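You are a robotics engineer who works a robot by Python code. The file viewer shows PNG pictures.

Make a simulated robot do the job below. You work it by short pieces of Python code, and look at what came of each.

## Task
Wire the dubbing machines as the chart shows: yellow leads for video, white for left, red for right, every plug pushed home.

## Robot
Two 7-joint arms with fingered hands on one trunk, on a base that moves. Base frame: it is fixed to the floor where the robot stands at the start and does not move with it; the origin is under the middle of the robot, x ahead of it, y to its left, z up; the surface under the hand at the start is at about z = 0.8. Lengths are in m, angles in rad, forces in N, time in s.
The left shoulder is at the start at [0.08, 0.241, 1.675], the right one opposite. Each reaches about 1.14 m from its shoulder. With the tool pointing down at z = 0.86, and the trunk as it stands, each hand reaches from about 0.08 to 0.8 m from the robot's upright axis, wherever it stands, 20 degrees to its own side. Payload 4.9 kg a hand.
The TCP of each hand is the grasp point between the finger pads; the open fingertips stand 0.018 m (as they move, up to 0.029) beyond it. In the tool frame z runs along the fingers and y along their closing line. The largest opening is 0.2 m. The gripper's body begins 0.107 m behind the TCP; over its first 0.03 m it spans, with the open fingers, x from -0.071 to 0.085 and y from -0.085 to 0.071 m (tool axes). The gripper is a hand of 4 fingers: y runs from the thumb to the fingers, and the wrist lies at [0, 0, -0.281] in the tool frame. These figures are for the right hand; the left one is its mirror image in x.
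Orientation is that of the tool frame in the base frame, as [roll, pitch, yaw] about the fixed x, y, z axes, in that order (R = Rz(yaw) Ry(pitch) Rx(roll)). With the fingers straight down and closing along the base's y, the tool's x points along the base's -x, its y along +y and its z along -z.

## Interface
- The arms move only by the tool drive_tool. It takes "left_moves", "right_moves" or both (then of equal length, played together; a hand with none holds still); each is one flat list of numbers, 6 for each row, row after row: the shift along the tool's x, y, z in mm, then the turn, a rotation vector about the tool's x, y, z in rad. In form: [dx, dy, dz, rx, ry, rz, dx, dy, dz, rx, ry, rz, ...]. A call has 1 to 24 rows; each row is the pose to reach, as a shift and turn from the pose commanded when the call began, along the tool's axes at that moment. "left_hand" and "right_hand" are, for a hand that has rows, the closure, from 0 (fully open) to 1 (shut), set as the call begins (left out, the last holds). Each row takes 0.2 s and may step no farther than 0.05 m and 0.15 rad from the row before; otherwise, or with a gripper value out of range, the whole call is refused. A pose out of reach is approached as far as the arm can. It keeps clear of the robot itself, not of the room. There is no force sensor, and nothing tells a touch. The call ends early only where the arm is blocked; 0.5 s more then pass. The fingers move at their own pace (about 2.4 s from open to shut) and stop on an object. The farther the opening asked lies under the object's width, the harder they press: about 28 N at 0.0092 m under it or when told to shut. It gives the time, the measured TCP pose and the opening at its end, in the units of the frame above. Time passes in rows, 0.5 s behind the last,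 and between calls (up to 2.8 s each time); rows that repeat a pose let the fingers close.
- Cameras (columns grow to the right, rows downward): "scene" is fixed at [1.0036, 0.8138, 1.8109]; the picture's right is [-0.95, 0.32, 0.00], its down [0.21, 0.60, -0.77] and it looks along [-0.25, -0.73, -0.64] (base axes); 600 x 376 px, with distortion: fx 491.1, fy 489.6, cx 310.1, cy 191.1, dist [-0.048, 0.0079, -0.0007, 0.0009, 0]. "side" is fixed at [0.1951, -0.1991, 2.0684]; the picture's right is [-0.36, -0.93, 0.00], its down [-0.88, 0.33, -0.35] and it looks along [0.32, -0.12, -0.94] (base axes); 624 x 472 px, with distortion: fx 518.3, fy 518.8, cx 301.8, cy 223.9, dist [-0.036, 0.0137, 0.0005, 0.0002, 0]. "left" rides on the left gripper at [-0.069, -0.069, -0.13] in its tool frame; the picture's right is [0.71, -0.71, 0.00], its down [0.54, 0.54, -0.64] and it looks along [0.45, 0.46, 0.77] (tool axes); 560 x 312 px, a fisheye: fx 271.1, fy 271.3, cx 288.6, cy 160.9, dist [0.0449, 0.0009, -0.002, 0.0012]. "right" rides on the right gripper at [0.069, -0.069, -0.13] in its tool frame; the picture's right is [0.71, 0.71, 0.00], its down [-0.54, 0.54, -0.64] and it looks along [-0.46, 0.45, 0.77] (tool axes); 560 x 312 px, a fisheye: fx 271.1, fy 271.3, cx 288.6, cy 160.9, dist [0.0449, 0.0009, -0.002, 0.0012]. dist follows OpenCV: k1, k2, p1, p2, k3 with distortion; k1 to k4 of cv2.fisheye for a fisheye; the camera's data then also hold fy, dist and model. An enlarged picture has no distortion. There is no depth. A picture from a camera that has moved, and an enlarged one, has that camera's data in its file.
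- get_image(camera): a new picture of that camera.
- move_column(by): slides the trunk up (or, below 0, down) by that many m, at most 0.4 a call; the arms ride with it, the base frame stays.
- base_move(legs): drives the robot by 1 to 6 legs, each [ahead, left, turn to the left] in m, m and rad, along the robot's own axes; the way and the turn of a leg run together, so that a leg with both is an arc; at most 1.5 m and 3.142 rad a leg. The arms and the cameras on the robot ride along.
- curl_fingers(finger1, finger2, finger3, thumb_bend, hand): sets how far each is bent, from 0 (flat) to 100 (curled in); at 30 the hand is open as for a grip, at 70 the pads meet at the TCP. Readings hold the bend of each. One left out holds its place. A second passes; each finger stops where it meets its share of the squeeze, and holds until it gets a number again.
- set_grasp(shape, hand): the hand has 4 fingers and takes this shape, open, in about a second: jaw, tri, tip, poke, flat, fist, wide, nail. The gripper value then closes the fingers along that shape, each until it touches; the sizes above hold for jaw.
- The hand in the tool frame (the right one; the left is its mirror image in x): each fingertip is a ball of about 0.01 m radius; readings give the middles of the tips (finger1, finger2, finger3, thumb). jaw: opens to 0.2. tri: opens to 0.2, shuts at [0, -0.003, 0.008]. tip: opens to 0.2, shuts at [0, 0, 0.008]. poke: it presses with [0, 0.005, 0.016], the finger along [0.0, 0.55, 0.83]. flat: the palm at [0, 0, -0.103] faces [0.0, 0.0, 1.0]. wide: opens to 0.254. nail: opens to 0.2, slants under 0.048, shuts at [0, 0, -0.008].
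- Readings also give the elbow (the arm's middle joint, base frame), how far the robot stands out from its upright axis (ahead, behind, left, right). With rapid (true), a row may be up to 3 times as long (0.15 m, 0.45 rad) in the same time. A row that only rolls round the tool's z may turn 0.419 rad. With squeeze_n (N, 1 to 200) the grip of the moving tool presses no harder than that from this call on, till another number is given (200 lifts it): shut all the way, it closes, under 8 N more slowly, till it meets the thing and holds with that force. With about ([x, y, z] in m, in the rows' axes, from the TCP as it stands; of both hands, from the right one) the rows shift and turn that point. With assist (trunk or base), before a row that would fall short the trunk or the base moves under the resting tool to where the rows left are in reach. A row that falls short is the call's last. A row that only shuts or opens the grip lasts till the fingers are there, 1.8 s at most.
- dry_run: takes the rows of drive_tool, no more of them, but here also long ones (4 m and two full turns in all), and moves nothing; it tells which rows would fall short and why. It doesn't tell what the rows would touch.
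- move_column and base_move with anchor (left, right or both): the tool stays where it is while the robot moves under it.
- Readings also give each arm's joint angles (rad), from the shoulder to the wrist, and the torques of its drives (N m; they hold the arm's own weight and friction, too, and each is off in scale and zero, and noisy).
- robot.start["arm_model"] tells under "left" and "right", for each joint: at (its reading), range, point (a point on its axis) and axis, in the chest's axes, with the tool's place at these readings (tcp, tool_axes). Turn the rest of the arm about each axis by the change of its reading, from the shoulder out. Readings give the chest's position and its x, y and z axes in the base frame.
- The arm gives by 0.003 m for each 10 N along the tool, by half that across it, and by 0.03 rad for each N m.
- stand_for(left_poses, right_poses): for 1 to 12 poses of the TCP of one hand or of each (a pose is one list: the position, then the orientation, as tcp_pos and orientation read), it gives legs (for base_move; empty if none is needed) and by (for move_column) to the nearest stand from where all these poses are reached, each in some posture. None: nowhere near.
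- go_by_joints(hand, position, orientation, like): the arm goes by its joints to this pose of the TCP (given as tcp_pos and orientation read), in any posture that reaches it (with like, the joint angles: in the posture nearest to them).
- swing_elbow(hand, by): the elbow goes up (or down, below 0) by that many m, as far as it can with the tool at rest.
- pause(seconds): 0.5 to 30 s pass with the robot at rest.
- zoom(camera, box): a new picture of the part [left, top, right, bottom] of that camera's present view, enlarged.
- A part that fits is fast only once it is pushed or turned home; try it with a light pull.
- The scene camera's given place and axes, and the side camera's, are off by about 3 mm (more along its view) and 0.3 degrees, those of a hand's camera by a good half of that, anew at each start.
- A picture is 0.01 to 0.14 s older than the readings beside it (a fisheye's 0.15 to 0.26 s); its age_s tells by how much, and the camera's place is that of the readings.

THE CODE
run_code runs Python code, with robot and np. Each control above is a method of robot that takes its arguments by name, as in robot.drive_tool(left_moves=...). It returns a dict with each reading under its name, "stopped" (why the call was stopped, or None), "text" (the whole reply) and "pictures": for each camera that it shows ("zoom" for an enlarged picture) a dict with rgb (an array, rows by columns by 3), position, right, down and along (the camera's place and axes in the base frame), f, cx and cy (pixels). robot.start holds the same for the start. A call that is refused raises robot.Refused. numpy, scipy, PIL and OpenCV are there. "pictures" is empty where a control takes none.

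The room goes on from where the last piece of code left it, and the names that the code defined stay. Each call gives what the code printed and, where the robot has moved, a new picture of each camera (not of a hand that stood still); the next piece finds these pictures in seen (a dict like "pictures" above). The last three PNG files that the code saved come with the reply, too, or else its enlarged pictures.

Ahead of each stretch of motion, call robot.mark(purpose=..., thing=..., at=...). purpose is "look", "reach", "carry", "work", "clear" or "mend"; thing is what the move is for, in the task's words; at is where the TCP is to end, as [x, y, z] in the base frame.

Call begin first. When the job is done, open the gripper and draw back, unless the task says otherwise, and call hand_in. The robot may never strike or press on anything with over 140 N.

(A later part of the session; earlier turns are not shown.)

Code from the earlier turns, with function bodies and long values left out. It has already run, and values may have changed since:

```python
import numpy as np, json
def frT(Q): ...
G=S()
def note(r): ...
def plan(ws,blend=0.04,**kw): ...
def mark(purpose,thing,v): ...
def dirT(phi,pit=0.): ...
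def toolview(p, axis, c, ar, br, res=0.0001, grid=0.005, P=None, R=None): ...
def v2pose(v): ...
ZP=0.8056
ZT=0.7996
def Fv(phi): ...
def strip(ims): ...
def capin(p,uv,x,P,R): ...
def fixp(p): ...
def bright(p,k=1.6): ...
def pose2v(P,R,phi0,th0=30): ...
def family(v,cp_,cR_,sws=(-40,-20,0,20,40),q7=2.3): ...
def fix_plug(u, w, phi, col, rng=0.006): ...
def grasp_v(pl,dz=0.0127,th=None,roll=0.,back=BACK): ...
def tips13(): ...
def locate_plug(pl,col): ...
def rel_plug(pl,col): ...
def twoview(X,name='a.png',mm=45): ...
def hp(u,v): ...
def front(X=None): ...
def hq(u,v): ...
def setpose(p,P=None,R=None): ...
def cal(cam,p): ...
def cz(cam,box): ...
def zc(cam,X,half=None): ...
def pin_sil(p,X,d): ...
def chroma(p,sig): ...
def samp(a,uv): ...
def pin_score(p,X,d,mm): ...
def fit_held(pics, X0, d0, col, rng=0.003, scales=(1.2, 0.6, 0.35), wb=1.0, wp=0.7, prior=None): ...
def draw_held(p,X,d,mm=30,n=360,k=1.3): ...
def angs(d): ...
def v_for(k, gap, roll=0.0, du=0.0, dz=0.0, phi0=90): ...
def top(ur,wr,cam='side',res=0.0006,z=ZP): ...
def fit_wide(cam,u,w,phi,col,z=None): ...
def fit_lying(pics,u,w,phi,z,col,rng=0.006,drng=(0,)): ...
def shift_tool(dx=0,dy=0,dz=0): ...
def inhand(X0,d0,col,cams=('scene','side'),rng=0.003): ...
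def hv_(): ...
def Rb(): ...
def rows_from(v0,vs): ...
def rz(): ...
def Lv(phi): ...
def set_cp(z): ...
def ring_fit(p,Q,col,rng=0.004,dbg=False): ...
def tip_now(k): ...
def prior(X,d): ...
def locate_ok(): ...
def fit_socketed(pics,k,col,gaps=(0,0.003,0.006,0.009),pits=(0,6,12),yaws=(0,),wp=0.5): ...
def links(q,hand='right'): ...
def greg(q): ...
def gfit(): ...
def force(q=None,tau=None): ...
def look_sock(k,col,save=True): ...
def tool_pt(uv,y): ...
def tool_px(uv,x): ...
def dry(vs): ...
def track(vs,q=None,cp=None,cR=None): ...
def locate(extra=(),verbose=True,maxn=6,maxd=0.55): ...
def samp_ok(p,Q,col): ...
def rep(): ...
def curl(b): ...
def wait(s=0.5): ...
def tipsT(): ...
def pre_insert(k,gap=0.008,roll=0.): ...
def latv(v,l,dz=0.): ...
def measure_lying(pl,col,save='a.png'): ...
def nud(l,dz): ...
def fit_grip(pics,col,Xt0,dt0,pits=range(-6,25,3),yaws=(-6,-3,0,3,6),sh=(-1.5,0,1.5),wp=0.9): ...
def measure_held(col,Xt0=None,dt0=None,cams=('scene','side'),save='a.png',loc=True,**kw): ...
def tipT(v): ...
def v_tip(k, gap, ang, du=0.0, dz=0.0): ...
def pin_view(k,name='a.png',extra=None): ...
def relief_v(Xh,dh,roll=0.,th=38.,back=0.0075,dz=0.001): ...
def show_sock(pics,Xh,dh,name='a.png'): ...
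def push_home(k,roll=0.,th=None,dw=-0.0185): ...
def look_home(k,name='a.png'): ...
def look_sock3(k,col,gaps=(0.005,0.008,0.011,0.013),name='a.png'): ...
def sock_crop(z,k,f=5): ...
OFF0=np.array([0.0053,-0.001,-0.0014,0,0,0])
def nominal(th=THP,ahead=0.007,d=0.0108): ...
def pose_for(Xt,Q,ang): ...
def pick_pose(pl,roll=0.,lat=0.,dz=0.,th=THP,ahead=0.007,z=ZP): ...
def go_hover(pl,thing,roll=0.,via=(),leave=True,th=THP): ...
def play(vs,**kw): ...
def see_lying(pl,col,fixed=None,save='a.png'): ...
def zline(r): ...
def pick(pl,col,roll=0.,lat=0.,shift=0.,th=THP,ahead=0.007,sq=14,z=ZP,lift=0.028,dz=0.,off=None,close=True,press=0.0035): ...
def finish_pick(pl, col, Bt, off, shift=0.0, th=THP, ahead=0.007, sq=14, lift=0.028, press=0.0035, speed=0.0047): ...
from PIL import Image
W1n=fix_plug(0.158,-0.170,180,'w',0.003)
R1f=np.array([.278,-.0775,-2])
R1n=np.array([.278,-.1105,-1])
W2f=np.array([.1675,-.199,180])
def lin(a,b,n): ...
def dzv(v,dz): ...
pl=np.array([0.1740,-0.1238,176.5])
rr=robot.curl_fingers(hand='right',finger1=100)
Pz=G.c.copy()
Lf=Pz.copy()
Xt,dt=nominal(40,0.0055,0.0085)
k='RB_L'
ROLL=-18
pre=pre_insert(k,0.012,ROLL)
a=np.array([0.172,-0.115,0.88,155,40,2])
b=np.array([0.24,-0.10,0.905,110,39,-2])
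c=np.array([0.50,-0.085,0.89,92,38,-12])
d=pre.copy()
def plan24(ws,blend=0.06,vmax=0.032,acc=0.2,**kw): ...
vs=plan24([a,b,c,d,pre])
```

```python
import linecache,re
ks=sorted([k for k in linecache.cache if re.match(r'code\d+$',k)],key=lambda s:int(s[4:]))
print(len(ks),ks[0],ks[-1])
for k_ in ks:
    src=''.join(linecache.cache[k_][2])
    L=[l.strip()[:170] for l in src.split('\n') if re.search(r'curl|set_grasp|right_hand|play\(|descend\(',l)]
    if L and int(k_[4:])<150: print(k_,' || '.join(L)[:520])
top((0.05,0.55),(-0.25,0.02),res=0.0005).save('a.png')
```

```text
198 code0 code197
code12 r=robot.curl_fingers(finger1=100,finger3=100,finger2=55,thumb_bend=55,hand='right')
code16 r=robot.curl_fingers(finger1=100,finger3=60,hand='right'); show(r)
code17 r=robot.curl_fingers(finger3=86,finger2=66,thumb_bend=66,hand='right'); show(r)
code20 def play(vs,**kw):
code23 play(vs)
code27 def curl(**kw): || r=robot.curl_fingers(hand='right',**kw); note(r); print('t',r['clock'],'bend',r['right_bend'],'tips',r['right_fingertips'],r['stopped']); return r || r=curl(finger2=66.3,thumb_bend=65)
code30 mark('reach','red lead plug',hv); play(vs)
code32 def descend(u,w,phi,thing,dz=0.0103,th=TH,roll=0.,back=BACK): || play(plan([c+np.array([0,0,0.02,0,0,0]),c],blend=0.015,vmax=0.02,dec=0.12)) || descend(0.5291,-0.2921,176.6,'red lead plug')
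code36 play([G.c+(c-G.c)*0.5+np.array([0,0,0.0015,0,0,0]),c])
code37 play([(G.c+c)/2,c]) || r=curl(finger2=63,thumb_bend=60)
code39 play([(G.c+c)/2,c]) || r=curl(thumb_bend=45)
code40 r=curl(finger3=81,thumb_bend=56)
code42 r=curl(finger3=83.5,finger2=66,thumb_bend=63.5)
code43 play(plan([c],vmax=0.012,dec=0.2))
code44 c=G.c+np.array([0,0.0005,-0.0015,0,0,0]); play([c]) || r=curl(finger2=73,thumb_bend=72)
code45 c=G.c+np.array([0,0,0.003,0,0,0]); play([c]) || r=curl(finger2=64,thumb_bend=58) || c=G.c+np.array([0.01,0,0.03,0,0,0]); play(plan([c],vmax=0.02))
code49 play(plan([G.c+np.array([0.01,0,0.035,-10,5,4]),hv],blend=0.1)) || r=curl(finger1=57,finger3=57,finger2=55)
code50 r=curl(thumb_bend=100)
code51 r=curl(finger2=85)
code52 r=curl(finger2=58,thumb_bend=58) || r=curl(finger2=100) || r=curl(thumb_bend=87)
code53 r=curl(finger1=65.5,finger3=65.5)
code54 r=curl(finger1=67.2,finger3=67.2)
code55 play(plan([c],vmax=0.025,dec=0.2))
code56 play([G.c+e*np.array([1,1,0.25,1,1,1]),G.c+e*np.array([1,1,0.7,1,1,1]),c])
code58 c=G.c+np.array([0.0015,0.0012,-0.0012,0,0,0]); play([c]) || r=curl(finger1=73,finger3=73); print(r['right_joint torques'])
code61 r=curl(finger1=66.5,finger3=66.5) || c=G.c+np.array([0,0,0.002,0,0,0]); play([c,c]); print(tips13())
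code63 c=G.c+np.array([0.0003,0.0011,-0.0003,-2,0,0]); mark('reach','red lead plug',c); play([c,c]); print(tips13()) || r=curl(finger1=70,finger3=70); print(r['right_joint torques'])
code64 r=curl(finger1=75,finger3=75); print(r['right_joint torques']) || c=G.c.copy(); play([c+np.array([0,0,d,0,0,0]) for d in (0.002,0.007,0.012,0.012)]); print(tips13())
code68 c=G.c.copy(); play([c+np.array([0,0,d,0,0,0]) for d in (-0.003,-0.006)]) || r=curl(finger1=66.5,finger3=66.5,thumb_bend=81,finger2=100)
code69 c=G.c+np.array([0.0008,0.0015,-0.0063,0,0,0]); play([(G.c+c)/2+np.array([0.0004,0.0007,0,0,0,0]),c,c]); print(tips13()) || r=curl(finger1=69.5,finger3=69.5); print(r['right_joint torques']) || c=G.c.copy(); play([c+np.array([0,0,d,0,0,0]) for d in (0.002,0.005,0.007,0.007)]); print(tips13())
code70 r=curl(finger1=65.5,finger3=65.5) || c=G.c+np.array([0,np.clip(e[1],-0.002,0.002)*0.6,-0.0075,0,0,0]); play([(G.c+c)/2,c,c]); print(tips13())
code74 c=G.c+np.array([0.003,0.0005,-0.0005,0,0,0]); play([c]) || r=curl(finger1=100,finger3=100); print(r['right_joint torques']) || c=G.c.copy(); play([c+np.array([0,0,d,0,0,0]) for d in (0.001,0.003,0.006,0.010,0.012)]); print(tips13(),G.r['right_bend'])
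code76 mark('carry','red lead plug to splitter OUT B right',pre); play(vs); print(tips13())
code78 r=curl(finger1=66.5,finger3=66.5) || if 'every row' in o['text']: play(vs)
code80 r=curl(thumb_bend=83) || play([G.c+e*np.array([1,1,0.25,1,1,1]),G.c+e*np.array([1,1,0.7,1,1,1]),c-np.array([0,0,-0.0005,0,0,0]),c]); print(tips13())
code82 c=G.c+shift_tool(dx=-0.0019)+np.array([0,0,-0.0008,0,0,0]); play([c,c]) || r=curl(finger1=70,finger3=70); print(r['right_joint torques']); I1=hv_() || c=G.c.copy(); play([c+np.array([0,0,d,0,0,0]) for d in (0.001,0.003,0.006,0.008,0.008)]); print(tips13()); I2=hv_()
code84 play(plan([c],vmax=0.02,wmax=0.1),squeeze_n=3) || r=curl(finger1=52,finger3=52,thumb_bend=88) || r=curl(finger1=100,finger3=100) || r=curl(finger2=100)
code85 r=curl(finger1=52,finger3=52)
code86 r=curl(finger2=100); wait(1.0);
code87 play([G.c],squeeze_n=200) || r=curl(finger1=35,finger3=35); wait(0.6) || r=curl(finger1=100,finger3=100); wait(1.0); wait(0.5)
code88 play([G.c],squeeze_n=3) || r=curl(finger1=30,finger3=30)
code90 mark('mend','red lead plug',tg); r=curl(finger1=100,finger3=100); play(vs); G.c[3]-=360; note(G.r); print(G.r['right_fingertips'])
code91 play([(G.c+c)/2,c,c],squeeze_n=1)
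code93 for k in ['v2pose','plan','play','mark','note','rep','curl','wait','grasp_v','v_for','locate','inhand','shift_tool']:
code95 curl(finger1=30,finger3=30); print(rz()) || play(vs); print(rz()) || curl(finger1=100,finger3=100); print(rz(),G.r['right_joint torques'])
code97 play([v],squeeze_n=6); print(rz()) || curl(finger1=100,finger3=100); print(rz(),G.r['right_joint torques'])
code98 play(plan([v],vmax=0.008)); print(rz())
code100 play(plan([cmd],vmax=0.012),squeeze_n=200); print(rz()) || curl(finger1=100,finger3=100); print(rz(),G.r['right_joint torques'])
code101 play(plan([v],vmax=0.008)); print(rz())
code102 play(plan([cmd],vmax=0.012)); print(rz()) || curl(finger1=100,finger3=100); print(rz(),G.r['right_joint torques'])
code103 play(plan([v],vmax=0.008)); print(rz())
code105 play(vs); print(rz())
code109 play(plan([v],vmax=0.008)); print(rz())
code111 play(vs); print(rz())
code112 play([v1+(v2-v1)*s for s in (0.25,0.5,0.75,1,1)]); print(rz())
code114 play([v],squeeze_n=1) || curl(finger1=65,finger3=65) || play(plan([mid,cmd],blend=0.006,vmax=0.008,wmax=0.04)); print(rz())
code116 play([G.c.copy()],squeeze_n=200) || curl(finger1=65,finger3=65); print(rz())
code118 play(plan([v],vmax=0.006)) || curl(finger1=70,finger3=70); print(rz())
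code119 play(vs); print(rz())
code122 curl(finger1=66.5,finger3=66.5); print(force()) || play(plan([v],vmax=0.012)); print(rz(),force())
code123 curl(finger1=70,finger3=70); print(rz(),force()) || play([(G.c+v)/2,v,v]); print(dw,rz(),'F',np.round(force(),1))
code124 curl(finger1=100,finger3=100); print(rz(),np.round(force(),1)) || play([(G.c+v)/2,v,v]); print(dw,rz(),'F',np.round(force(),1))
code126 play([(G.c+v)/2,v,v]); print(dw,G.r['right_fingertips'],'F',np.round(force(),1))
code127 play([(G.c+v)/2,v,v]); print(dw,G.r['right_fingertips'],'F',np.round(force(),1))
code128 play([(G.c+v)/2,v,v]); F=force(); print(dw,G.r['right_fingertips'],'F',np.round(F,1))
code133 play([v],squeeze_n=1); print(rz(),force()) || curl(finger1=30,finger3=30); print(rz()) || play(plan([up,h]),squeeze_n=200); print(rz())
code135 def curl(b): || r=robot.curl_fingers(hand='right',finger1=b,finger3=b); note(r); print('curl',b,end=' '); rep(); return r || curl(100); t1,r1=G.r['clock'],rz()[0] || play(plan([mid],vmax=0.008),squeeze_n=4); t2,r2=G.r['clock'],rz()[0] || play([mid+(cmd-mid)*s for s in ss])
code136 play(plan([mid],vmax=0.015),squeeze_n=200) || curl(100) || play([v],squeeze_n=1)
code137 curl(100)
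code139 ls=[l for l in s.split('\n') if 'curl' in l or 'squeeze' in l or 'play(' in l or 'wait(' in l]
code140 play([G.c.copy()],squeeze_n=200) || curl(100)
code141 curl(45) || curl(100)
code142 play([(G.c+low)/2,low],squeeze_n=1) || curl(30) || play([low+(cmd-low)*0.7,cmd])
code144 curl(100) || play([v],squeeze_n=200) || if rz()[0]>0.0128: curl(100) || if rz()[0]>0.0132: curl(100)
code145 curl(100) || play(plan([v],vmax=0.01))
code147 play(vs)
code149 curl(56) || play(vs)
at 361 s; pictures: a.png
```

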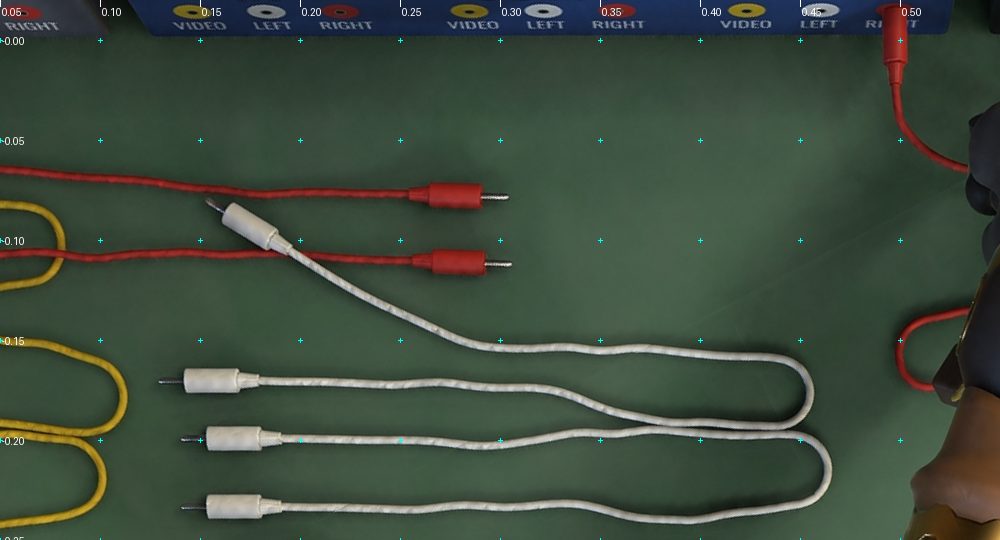

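```python
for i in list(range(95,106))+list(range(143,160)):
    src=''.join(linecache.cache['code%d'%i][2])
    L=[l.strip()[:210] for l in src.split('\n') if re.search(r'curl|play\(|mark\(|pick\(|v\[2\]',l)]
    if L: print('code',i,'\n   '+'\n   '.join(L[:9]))
Image.new('RGB',(8,8)).save('a.png')
```

```text
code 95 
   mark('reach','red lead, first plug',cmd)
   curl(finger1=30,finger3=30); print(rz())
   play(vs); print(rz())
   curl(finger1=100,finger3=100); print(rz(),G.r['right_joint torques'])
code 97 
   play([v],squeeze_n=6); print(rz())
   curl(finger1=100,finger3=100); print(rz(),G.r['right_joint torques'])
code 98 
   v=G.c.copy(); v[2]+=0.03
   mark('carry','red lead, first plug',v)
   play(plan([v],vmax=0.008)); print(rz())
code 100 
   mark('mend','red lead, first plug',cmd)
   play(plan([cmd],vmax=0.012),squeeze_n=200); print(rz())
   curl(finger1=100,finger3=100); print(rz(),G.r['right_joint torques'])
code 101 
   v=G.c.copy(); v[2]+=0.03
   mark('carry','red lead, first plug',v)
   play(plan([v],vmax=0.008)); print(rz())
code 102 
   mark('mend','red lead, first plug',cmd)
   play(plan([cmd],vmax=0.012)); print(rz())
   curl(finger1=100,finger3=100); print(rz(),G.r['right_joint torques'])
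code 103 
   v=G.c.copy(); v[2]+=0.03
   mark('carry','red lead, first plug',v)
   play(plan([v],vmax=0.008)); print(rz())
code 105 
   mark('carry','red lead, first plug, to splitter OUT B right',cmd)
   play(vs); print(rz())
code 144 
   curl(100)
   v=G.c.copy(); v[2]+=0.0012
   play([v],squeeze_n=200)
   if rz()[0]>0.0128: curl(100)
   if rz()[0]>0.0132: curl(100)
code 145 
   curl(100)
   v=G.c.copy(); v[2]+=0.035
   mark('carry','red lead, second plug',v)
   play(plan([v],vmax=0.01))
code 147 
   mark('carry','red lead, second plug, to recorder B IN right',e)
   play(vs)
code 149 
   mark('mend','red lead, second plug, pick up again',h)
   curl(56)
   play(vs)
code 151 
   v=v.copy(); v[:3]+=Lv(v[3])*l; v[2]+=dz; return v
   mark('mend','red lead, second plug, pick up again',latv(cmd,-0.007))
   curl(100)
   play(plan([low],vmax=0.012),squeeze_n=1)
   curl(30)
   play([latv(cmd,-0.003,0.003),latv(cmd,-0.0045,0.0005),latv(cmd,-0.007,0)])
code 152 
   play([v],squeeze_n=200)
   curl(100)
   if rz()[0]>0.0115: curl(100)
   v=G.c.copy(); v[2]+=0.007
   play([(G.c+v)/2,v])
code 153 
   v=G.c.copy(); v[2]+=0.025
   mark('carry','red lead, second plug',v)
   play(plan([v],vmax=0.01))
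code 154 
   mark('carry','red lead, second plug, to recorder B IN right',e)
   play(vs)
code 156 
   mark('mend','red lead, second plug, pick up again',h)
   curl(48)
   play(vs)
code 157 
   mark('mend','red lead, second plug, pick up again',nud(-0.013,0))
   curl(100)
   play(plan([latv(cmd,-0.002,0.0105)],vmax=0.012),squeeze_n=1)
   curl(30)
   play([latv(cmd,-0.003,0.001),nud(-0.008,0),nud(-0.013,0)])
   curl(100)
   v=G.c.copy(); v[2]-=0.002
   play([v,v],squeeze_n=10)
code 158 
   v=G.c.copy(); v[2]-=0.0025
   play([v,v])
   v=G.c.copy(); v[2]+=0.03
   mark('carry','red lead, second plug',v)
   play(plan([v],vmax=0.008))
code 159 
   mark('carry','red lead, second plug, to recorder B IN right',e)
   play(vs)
at 361 s; pictures: a.png
```

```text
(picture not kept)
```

```python
z=zc('scene',G.P-G.R[:,2]*0.06,(40,25))
I=toolview(bright(z,1.8),0,0,(-0.09,0.09),(-0.15,0.03),res=0.00025,grid=0.01); I.save('a.png')
Image.fromarray(bright(z,1.8)['rgb']).resize((900,564),Image.LANCZOS).save('b.png')
p=robot.get_image(camera='left')['pictures']['left']; Image.fromarray(p['rgb']).save('c.png')
print(G.r['right_fingertips'],G.r['right_bend'])
```

```text
[[0.0103, 0.0002, -0.0104], [-0.0002, -0.023, -0.0673], [-0.0089, 0.002, -0.0108], [-0.0007, 0.0217, -0.0264]] [75.0, 100.0, 76.0, 88.0]
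at 361 s; pictures: a.png, b.png, c.png
```

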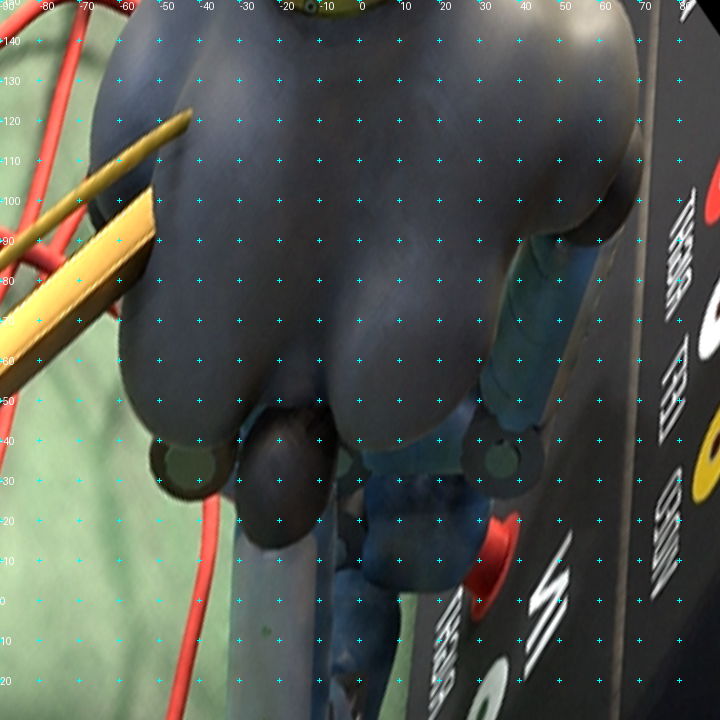

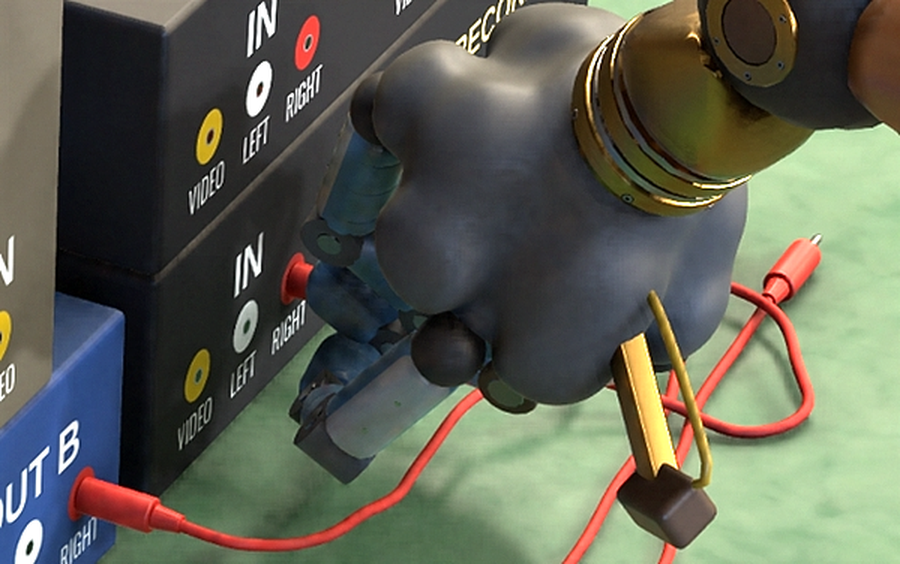

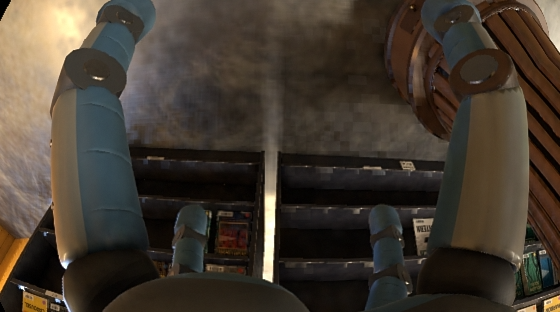

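```python
X=frT([0.175,-0.093,ZP+0.001]); res=[]
for cam in('side','scene'):
    x,q=fit_lying([zc(cam,X)],0.175,-0.093,145,ZP+0.001,'w',0.004); print(cam,np.round(x,4),round(q,2)); res.append(x)
W1f=res[0]
THV=4.
def hover_v(pl,roll=0.,H=0.045,z=ZP,th=None):
    return pick_pose(pl,roll,dz=H-0.0168,th=THV if th is None else th,ahead=0.006,z=z)
h=hover_v(W1f,0,z=ZP+0.001)-OFF0; print(np.round(h,4))
up=G.c.copy(); up[:3]+=[-0.01,-0.045,0.045]; up[5]=-10
b=np.array([0.36,-0.13,0.90,120,15,-3])
vs_all=plan([up,b,h],blend=0.08)
if dry(vs_all):
    mark('mend','white lead, first plug',h); play(plan([up]),squeeze_n=200)
    curl(45)
    play(plan([b,h],blend=0.08)); print(G.r['right_joint angles'])
    locate(extra=[(*W1n,'w'),(*R1f,'r'),(*R1n,'r'),(*W2f,'w')])
    X=frT([W1f[0],W1f[1],ZP+0.001]); p=fixp(zc('right',X,(30,30))); x,q=fit_lying([p],*W1f,ZP+0.001,'w',0.004); print(x,q)
    X=frT([x[0],x[1],ZP+0.001])
    strip([draw_held(a,X,dirT(x[2]),mm=45,n=400,k=1.2) for a in [p,zc('scene',X,(20,12.5)),zc('side',X,(20,15))]]).save('a.png')
```

```text
side [  0.1754  -0.0933 148.8018] 0.74
scene [  0.1779  -0.0954 151.1626] 0.41
[  0.1746  -0.095    0.8377 148.8018   4.       0.    ]
every row is in reach
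t 362.2  | cmd [ 0.6009 -0.0784  0.8848] [ 90.4  38.1 -10. ] | m-c [ 3.6 -1.5 -0.5] | r,z,x,y [ 10.8 -11.1   1.5   0.5] | F [-0.  -0.1 -0. ]
curl 45 t 363.5  | cmd [ 0.6009 -0.0784  0.8848] [ 90.4  38.1 -10. ] | m-c [ 3.8 -1.5 -0.6] | r,z,x,y [52.6  9.1  1.8 -0.3] | F [ 0.1 -0.  -0.2]
t 366.5  | cmd [ 0.1746 -0.095   0.8377] [148.8   4.    0. ] | m-c [ 5.5 -1.3 -1.2] | r,z,x,y [71.8  7.5 -0.1 -0.4] | F [ 0.1 -0.   0.4]
[-0.731, -0.675, 1.147, 2.044, 0.639, -1.632, -0.407]
locate ['SI_V', 'SA_L', 'P_R', 'SA_R', 'P_L', 'SB_V', 'plug'] true-meas [ 0.4 -0.4 -0.7] true-cmd [ 5.9 -1.7 -2. ] [-0.13  0.07  0.05] res mm 0.38
[  0.1757  -0.0936 148.6968] 0.6932711601257324
at 367 s; pictures: scene, right, side, a.png
```

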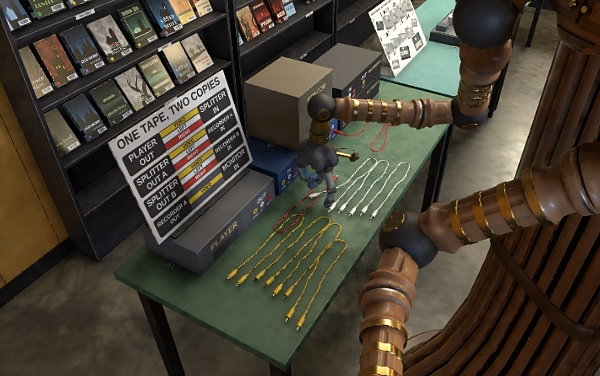

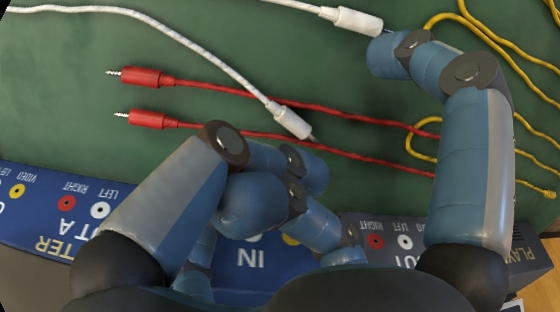

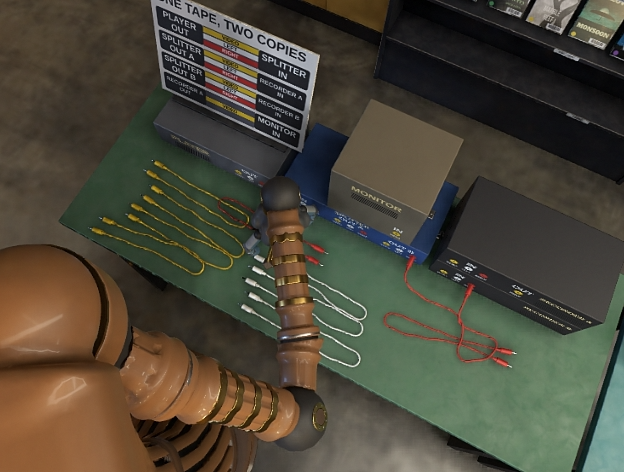

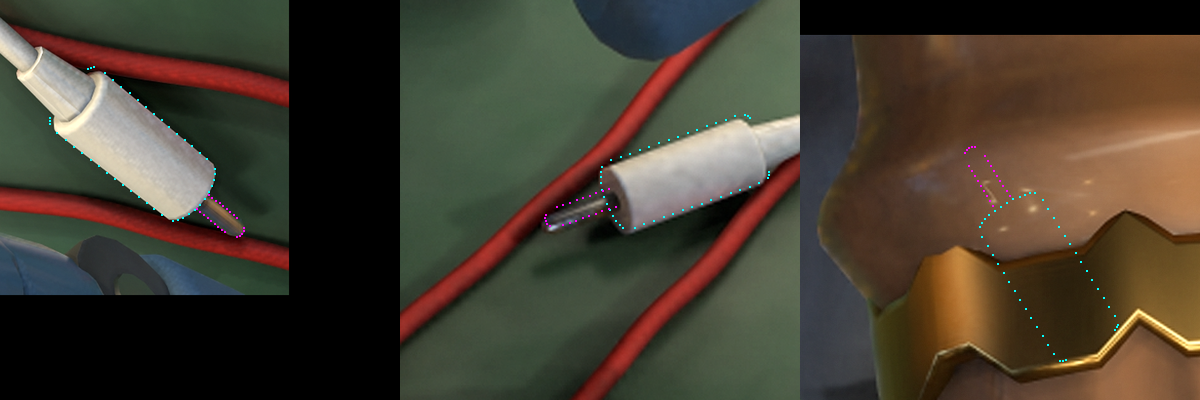

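```python
def pickv_down(pl,roll=0.,z=ZP,lat=0.,H=0.020,ahead=0.006,th=None,r_arr=0.0153):
    th=THV if th is None else th
    off=G.t-G.c; off[3:]=0; G.offp=off.copy()
    at=lambda H_: pick_pose(pl,roll,lat,dz=H_-0.0168,th=th,ahead=ahead,z=z)-off
    G.at=at; mark('reach',G.thing,at(H))
    play([at(0.043)],squeeze_n=7.9); curl(100)
    r=rz()[0]; n=int(np.clip(round(((r-0.031)/0.0155-0.5)/0.2),1,9))
    play(lin(G.c,at(0.036),n))
    r=rz()[0]; n=int(np.clip(round(((r-0.002-r_arr)/0.0051-0.25)/0.2),2,20))
    play(lin(G.c,at(H),n)+[at(H)]*2,squeeze_n=1); print(tips13())
def pickv_up(Hp=0.015,sq=10,lift=0.03):
    P_=G.at(Hp); play([(G.c+P_)/2,P_],squeeze_n=sq); print(tips13()); curl(100); print(tips13())
    Lf=dzv(P_,lift); mark('carry',G.thing,Lf)
    play([P_+(Lf-P_)*x for x in (0.1,0.3,0.55,0.8,1)]); print(tips13())
pl=np.array([0.1757,-0.0936,148.7])
pickv_down(pl,z=ZP+0.0004)
locate(extra=[(*W1n,'w'),(*R1f,'r'),(*R1n,'r')]); print([np.round(t*1000,1) for t in tipsT()])
X=frT([pl[0],pl[1],ZP+0.0004])
strip([draw_held(a,X,dirT(pl[2]),mm=55,n=450,k=1.4) for a in [fixp(zc('right',X,(35,35))),zc('scene',X,(20,12.5))]]).save('a.png')
```

```text
t 367.0  | cmd [ 0.1744 -0.0947  0.8357] [148.7   4.    0. ] | m-c [ 4.7 -1.7 -0.5] | r,z,x,y [71.8  7.5 -0.1 -0.4] | F [0.1 0.1 0.1]
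curl 100 t 368.3  | cmd [ 0.1744 -0.0947  0.8357] [148.7   4.    0. ] | m-c [ 4.9 -1.6 -0.4] | r,z,x,y [57.3  7.2  0.4  0.3] | F [ 0.2  0.  -0.2]
t 370.0  | cmd [ 0.1744 -0.0947  0.8287] [148.7   4.    0. ] | m-c [ 4.9 -0.7 -2.2] | r,z,x,y [31.2 -1.6 -0.4  0.3] | F [ 0.2 -0.   0.7]
t 373.3  | cmd [ 0.1744 -0.0947  0.8127] [148.7   4.    0. ] | m-c [ 4.9 -2.3 -1.8] | r,z,x,y [ 15.2 -10.2  -0.    0. ] | F [ 0.3 -0.   0.4]
([0.0151, -0.0001, -0.01], [-0.0152, 0.0001, -0.0104])
locate ['SI_L', 'SI_V', 'SA_L', 'P_R', 'SA_R', 'P_L', 'plug'] true-meas [-0.8  0.  -0.4] true-cmd [ 4.  -2.3 -2.2] [0.21 0.04 0.  ] res mm 0.09
[array([ 171.3, -110.3,   20.8]), array([186.8, -84.3,  21.2])]
at 373 s; pictures: scene, right, side, a.png
```

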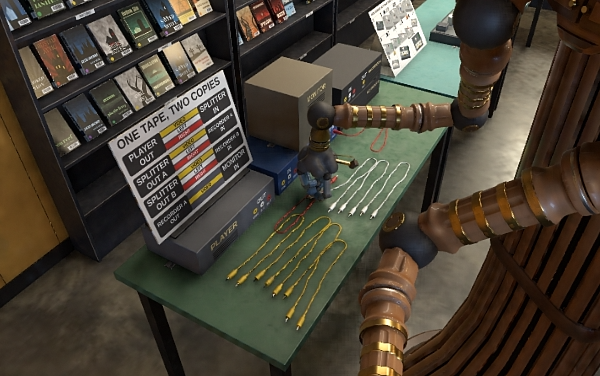

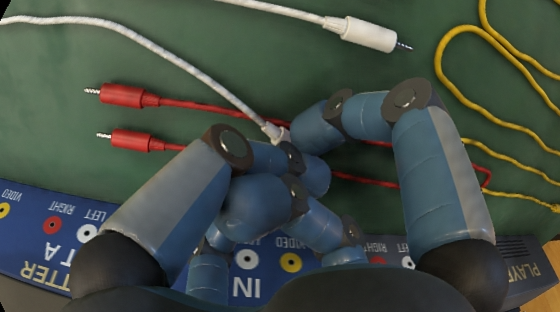

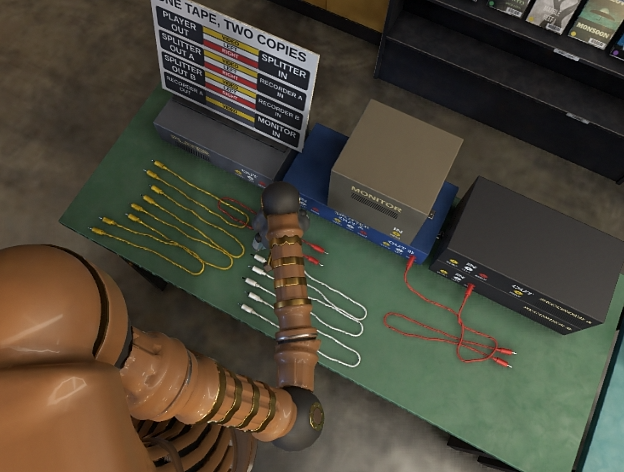

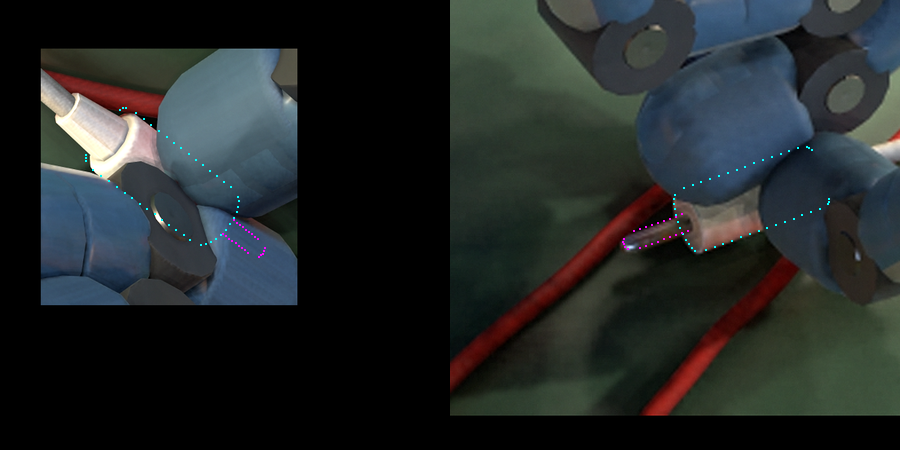

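```python
pickv_up(0.015,10,0.03)
Xt,dt=nominal(THV,0.005,0.0085); Xt[2]+=rz()[1]+0.0093
_=measure_held('w',Xt,dt,cams=('scene',),pits=(-6,-3,0,3,6,9),yaws=(-3,0,3),sh=(-3,-1.5,0,1.5,3))
```

```text
t 374.2  | cmd [ 0.1744 -0.0947  0.8077] [148.7   4.    0. ] | m-c [ 4.7 -1.  -1. ] | r,z,x,y [ 12.8 -12.2   0.4  -0.2] | F [ 0.3 -0.1  0.3]
([0.0132, -0.0004, -0.0119], [-0.0124, 0.0001, -0.0125])
curl 100 t 375.4  | cmd [ 0.1744 -0.0947  0.8077] [148.7   4.    0. ] | m-c [ 4.3 -2.  -0.9] | r,z,x,y [ 11.7 -11.4   0.   -0. ] | F [ 0.4 -0.3 -1.8]
([0.0117, -0.0005, -0.012], [-0.0117, 0.0004, -0.0108])
t 376.9  | cmd [ 0.1744 -0.0947  0.8377] [148.7   4.    0. ] | m-c [ 4.8 -1.7 -2.4] | r,z,x,y [ 11.4 -11.9   0.1  -0.2] | F [ 0.2  0.1 -0.6]
([0.0114, -0.0004, -0.0117], [-0.0113, -0.0001, -0.0121])
locate ['SI_V', 'SA_L', 'P_R', 'SA_R', 'P_L', 'SB_V'] true-meas [-0.7 -0.7  0.1] true-cmd [ 4.2 -2.4 -2.3] [ 0.19  0.04 -0.01] res mm 0.1
plug [ 0.1787 -0.0971  0.8407] [160.8  21.8] tool [-0.1  0.2 -5.3] [ 0.192  0.932 -0.306] ahead of balls -1.8 below 6.3 [(0.02, -0.01), (-0.0, 0.28)] [(np.float64(-0.113), [-4.3, 1.9, -0.1, 22.2, 11.0]), (np.float64(-0.111), [-4.5, 2.1, 0.0, 21.5, 10.7]), (np.float64(-0.109), [-5.3, 2.6, 0.1, 19.0, 10.2])]
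at 377 s; pictures: scene, right, side, a.png
```

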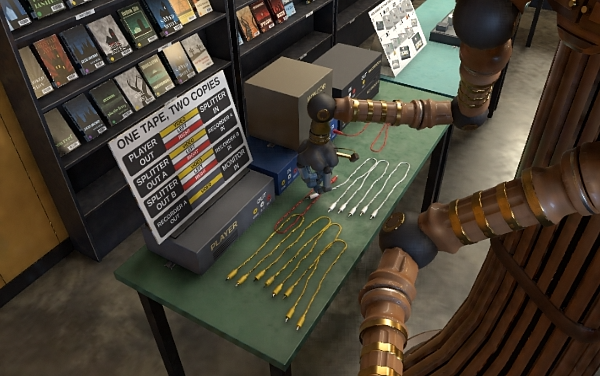

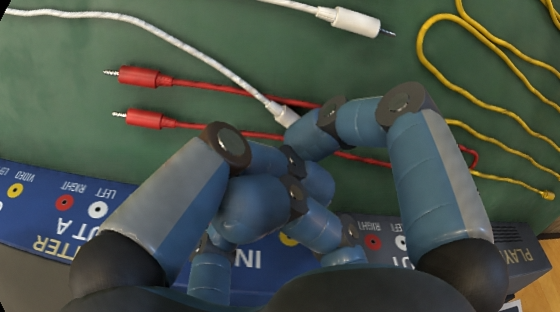

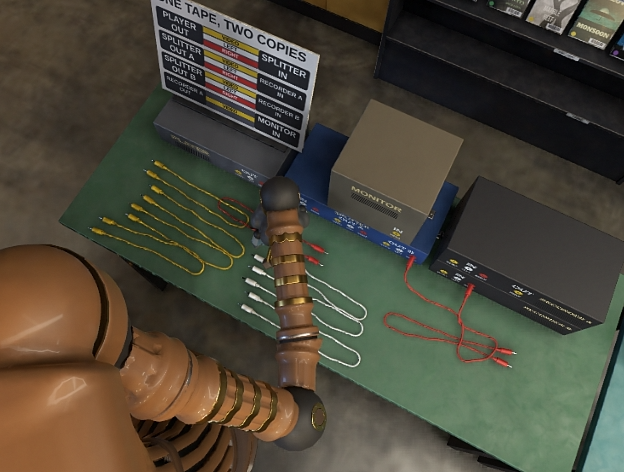

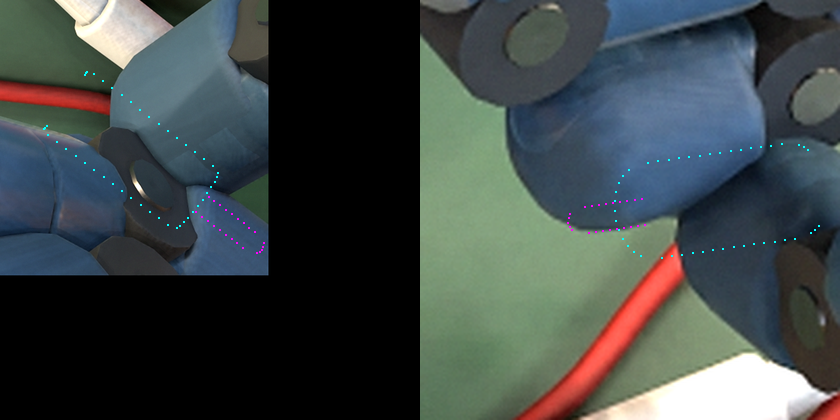

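```python
def ball_pose(u,w,h,ang,zt=None):
    zt=rz()[1] if zt is None else zt
    return pose_for(np.array([0,0,zt]),[u,w,ZT+h],ang)
off=G.t-G.c; off[3:]=0
a=ball_pose(0.175,-0.137,0.022,[100,4,0])-off; b=ball_pose(0.175,-0.137,0.0105,[100,4,0])-off
mark('look','table height beside the white plug',b)
play(plan([a,b],blend=0.01,dec=0.08))
EX=[(*R1f,'r'),(*R1n,'r'),(*W2f,'w')]
locate(extra=EX); print([np.round(t*1000,1) for t in tipsT()],tips13())
if force()[2]>-2:
    play([dzv(G.c,-0.0015)]); locate(extra=EX); print([np.round(t*1000,1) for t in tipsT()],tips13())
z=zc('scene',G.tP,(20,12.5)); Image.fromarray(bright(z,1.6)['rgb']).save('a.png')
```

```text
t 380.2  | cmd [ 0.1707 -0.1338  0.8005] [100.   4.   0.] | m-c [ 4.2 -0.8 -2.6] | r,z,x,y [ 10.6 -11.6   0.8   0.4] | F [ 0.2 -0.2  0.6]
locate ['P_R', 'P_L', 'plug'] true-meas [-0.  -1.1  0.4] true-cmd [ 4.2 -1.9 -2.2] [ 0.26  0.01 -0.12] res mm 0.19
[array([ 163.9, -138.9,   10.3]), array([ 184.3, -133.4,   10.3])] ([0.0114, -0.0004, -0.0117], [-0.0097, 0.0013, -0.0115])
t 380.8  | cmd [ 0.1707 -0.1338  0.799 ] [100.   4.   0.] | m-c [ 4.1 -1.1 -0.5] | r,z,x,y [ 11.4 -11.7  -0.    0.4] | F [ 0.2  0.6 -1.2]
locate ['P_R', 'P_L', 'plug'] true-meas [ 0.5 -0.7 -0.6] true-cmd [ 4.6 -1.8 -1.2] [ 0.27  0.01 -0.15] res mm 0.14
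[array([ 164.3, -138.8,    9.9]), array([ 186.5, -133.3,   10. ])] ([0.0114, -0.0004, -0.0117], [-0.0115, 0.0011, -0.0117])
at 381 s; pictures: scene, right, side, a.png
```

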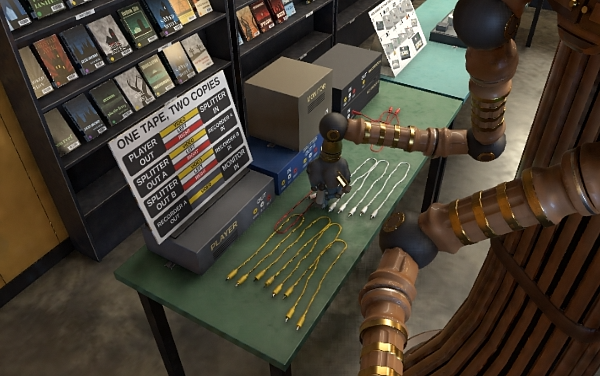

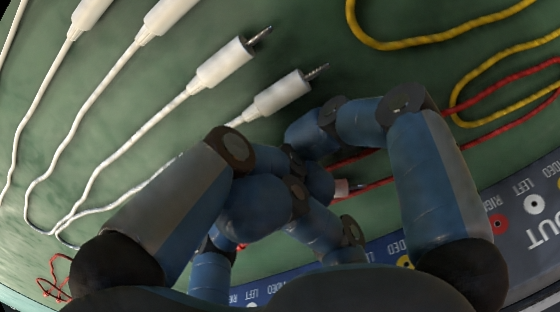

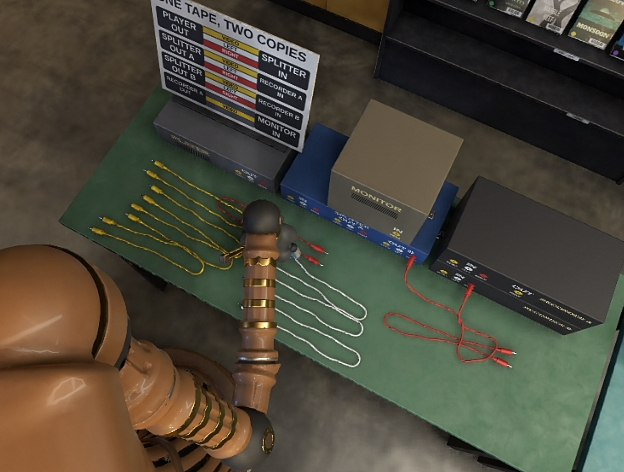

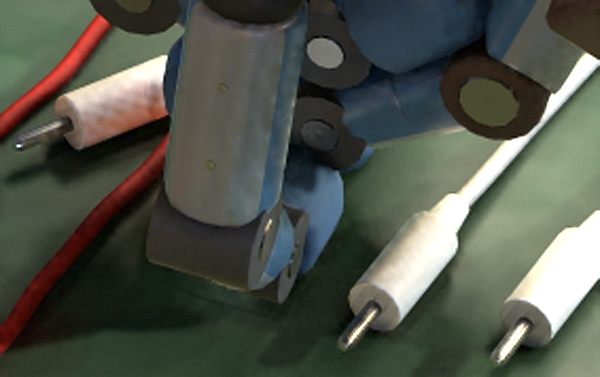

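```python
THP=38.
def jaw_pose(pl,h,back=0.007,roll=0.,lat=0.,th=None):
    # true hand pose: jaw ball centres 'back' behind the plug's centre, h over the table
    Q=np.array([pl[0],pl[1],ZT+h])-Fv(pl[2])*back+Lv(pl[2])*lat
    return pose_for(np.array([0,0,0.008]),Q,[pl[2],THP if th is None else th,roll])
pl=np.array([0.1757,-0.0936,148.7])
h=jaw_pose(pl,0.028)-OFF0
up=dzv(G.c,0.035); up[3]=110; up[4]=12
mark('mend',G.thing,h); play(plan([up,h],blend=0.03),squeeze_n=10)
curl(66.3)
locate(extra=EX+[(*W1n,'w')])
X=frT([pl[0],pl[1],ZP]); p=fixp(zc('right',X,(30,30))); x,q=fit_lying([p],*pl,ZP+0.0004,'w',0.005); print(x,q)
x2,q2=fit_lying([zc('scene',X)],*pl,ZP+0.0004,'w',0.005); print(x2,q2)
X=frT([x[0],x[1],ZP+0.0004]); print([np.round(t*1000,1) for t in tipsT()])
strip([draw_held(a,X,dirT(x[2]),mm=55,n=400,k=1.2) for a in [p,zc('scene',X,(20,12.5)),zc('side',X,(20,15))]]).save('a.png')
```

```text
t 383.5  | cmd [ 0.1806 -0.0988  0.8353] [148.7  38.    0. ] | m-c [ 3.9 -2.7  0.1] | r,z,x,y [ 10.6 -11.8   0.7  -0.4] | F [0.3 0.1 0.2]
curl 66.3 t 384.8  | cmd [ 0.1806 -0.0988  0.8353] [148.7  38.    0. ] | m-c [ 3.8 -2.7 -0. ] | r,z,x,y [ 8.  -6.6  0.5 -0.4] | F [ 0.4 -0.3  0.5]
locate ['SA_R', 'P_R', 'P_L', 'plug'] true-meas [ 0.3  0.1 -1.1] true-cmd [ 4.1 -2.6 -1.1] [-0.19  0.03 -0.08] res mm 0.15
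[  0.1737  -0.0946 151.0785] 0.5283975005149841
[  0.177   -0.0963 151.5443] 0.3939369320869446
[array([ 184.1, -111. ,   39.2]), array([192.3, -97.2,  40. ])]
at 385 s; pictures: scene, right, side, a.png
```

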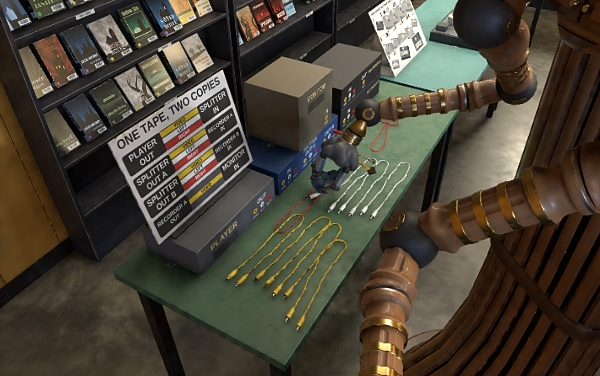

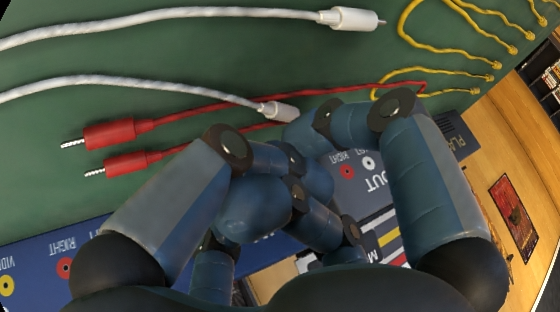

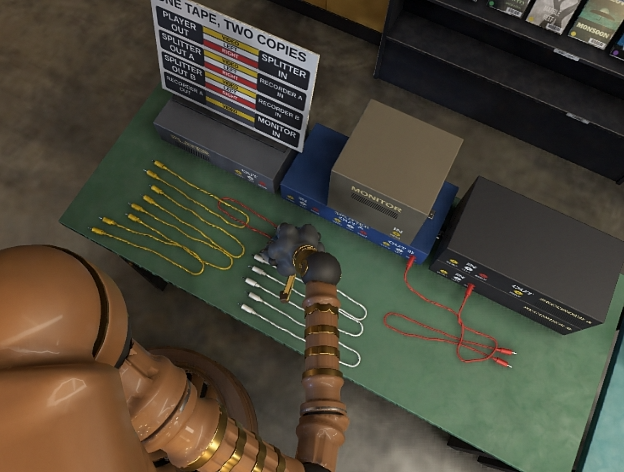

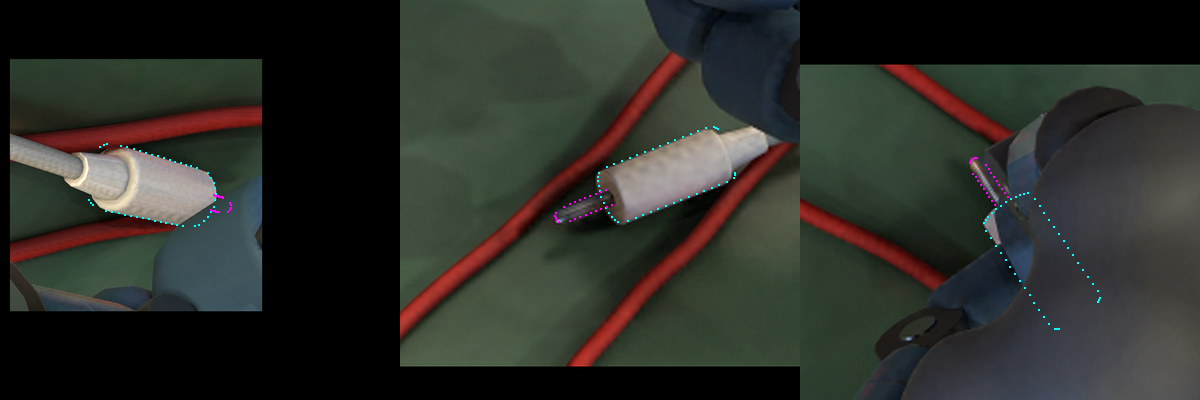

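```python
curl(60); curl(66.3)
locate(extra=EX+[(*W1n,'w')])
pl=np.array([0.1745,-0.0948,151.])
X=frT([pl[0],pl[1],ZP]); p=fixp(zc('right',X,(30,30))); x,q=fit_lying([p],*pl,ZP,'w',0.004); print(x,q)
x2,q2=fit_lying([p,zc('scene',X)],*pl,ZP,'w',0.004); print(x2,q2)
X=frT([x[0],x[1],ZP]); print([np.round(t*1000,1) for t in tipsT()])
strip([draw_held(a,X,dirT(x[2]),mm=55,n=400,k=1.2) for a in [p,zc('scene',X,(20,12.5)),zc('side',X,(20,15))]]).save('a.png')
```

```text
curl 60 t 386.1  | cmd [ 0.1806 -0.0988  0.8353] [148.7  38.    0. ] | m-c [ 3.8 -2.7 -0. ] | r,z,x,y [26.1  3.6  0.8  0.4] | F [ 0.2 -0.3  0.6]
curl 66.3 t 387.4  | cmd [ 0.1806 -0.0988  0.8353] [148.7  38.    0. ] | m-c [ 3.8 -2.7 -0. ] | r,z,x,y [19.5  6.1  0.6  0.2] | F [ 0.6 -0.5  0.7]
locate ['SA_R', 'P_R', 'P_L', 'plug'] true-meas [ 0.3  0.1 -1.1] true-cmd [ 4.1 -2.6 -1.1] [-0.19  0.04 -0.09] res mm 0.15
[  0.1714  -0.0929 151.858 ] 0.4017591178417206
[  0.1751  -0.095  151.9354] 0.26878780126571655
[array([ 170.6, -116.3,   29.7]), array([191.3, -83.4,  30.2])]
at 387 s; pictures: scene, right, side, a.png
```

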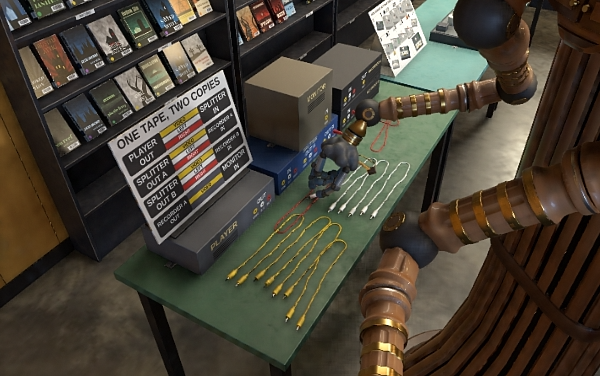

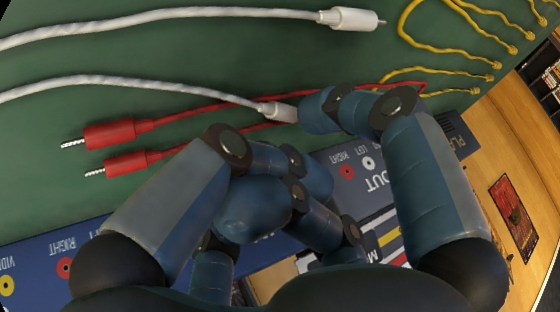

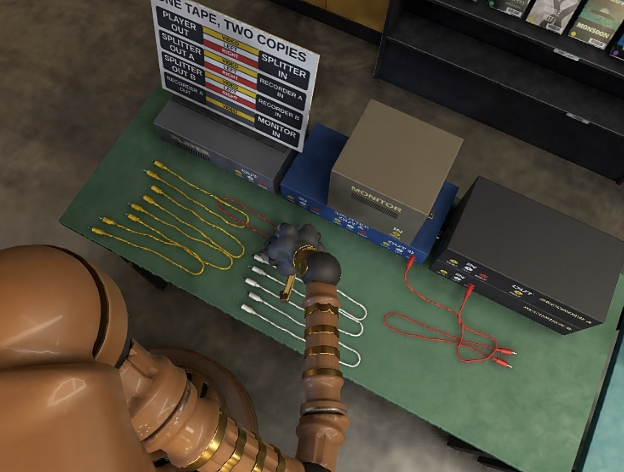

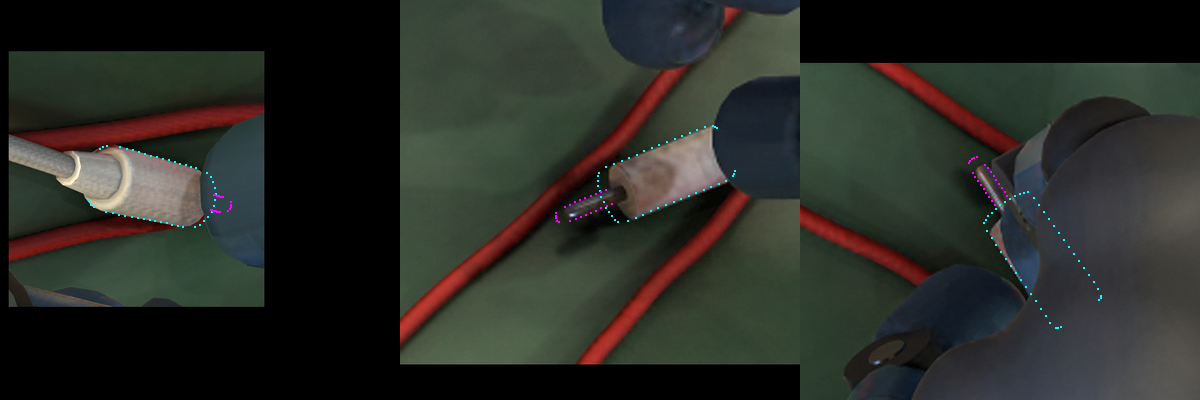

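```python
pl=np.array([0.174,-0.0947,151.]); off=G.t-G.c; off[3:]=0; off[2]=-0.0017
B=jaw_pose(pl,0.0104,back=0.0075,lat=0.0025)-off
mark('reach',G.thing,B)
play(plan([dzv(B,0.009),B],blend=0.006,vmax=0.012,dec=0.15),squeeze_n=7.9)
locate(extra=EX+[(*W1n,'w')]); print([np.round(t*1000,1) for t in tipsT()],tips13())
X=frT([pl[0],pl[1],ZP])
strip([draw_held(a,X,dirT(pl[2]),mm=55,n=400,k=1.3) for a in [fixp(zc('right',X,(30,30))),zc('scene',X,(20,12.5)),zc('side',X,(20,15))]]).save('a.png')
```

```text
t 389.1  | cmd [ 0.1796 -0.1003  0.818 ] [151.  38.   0.] | m-c [ 4.2 -1.2  0.1] | r,z,x,y [19.   7.7  0.9  1.2] | F [-0.1 -0.2 -5.9]
locate ['SA_R', 'P_R', 'P_L', 'plug'] true-meas [ 0.8 -1.7  0.1] true-cmd [ 5.1 -2.9  0.2] [-0.16  0.02  0.05] res mm 0.14
[array([ 170.3, -118. ,   13. ]), array([188.1, -84.4,  13.6])] ([0.0199, 0.0007, 0.0077], [-0.0181, 0.0017, 0.0077])
at 389 s; pictures: scene, right, side, a.png
```

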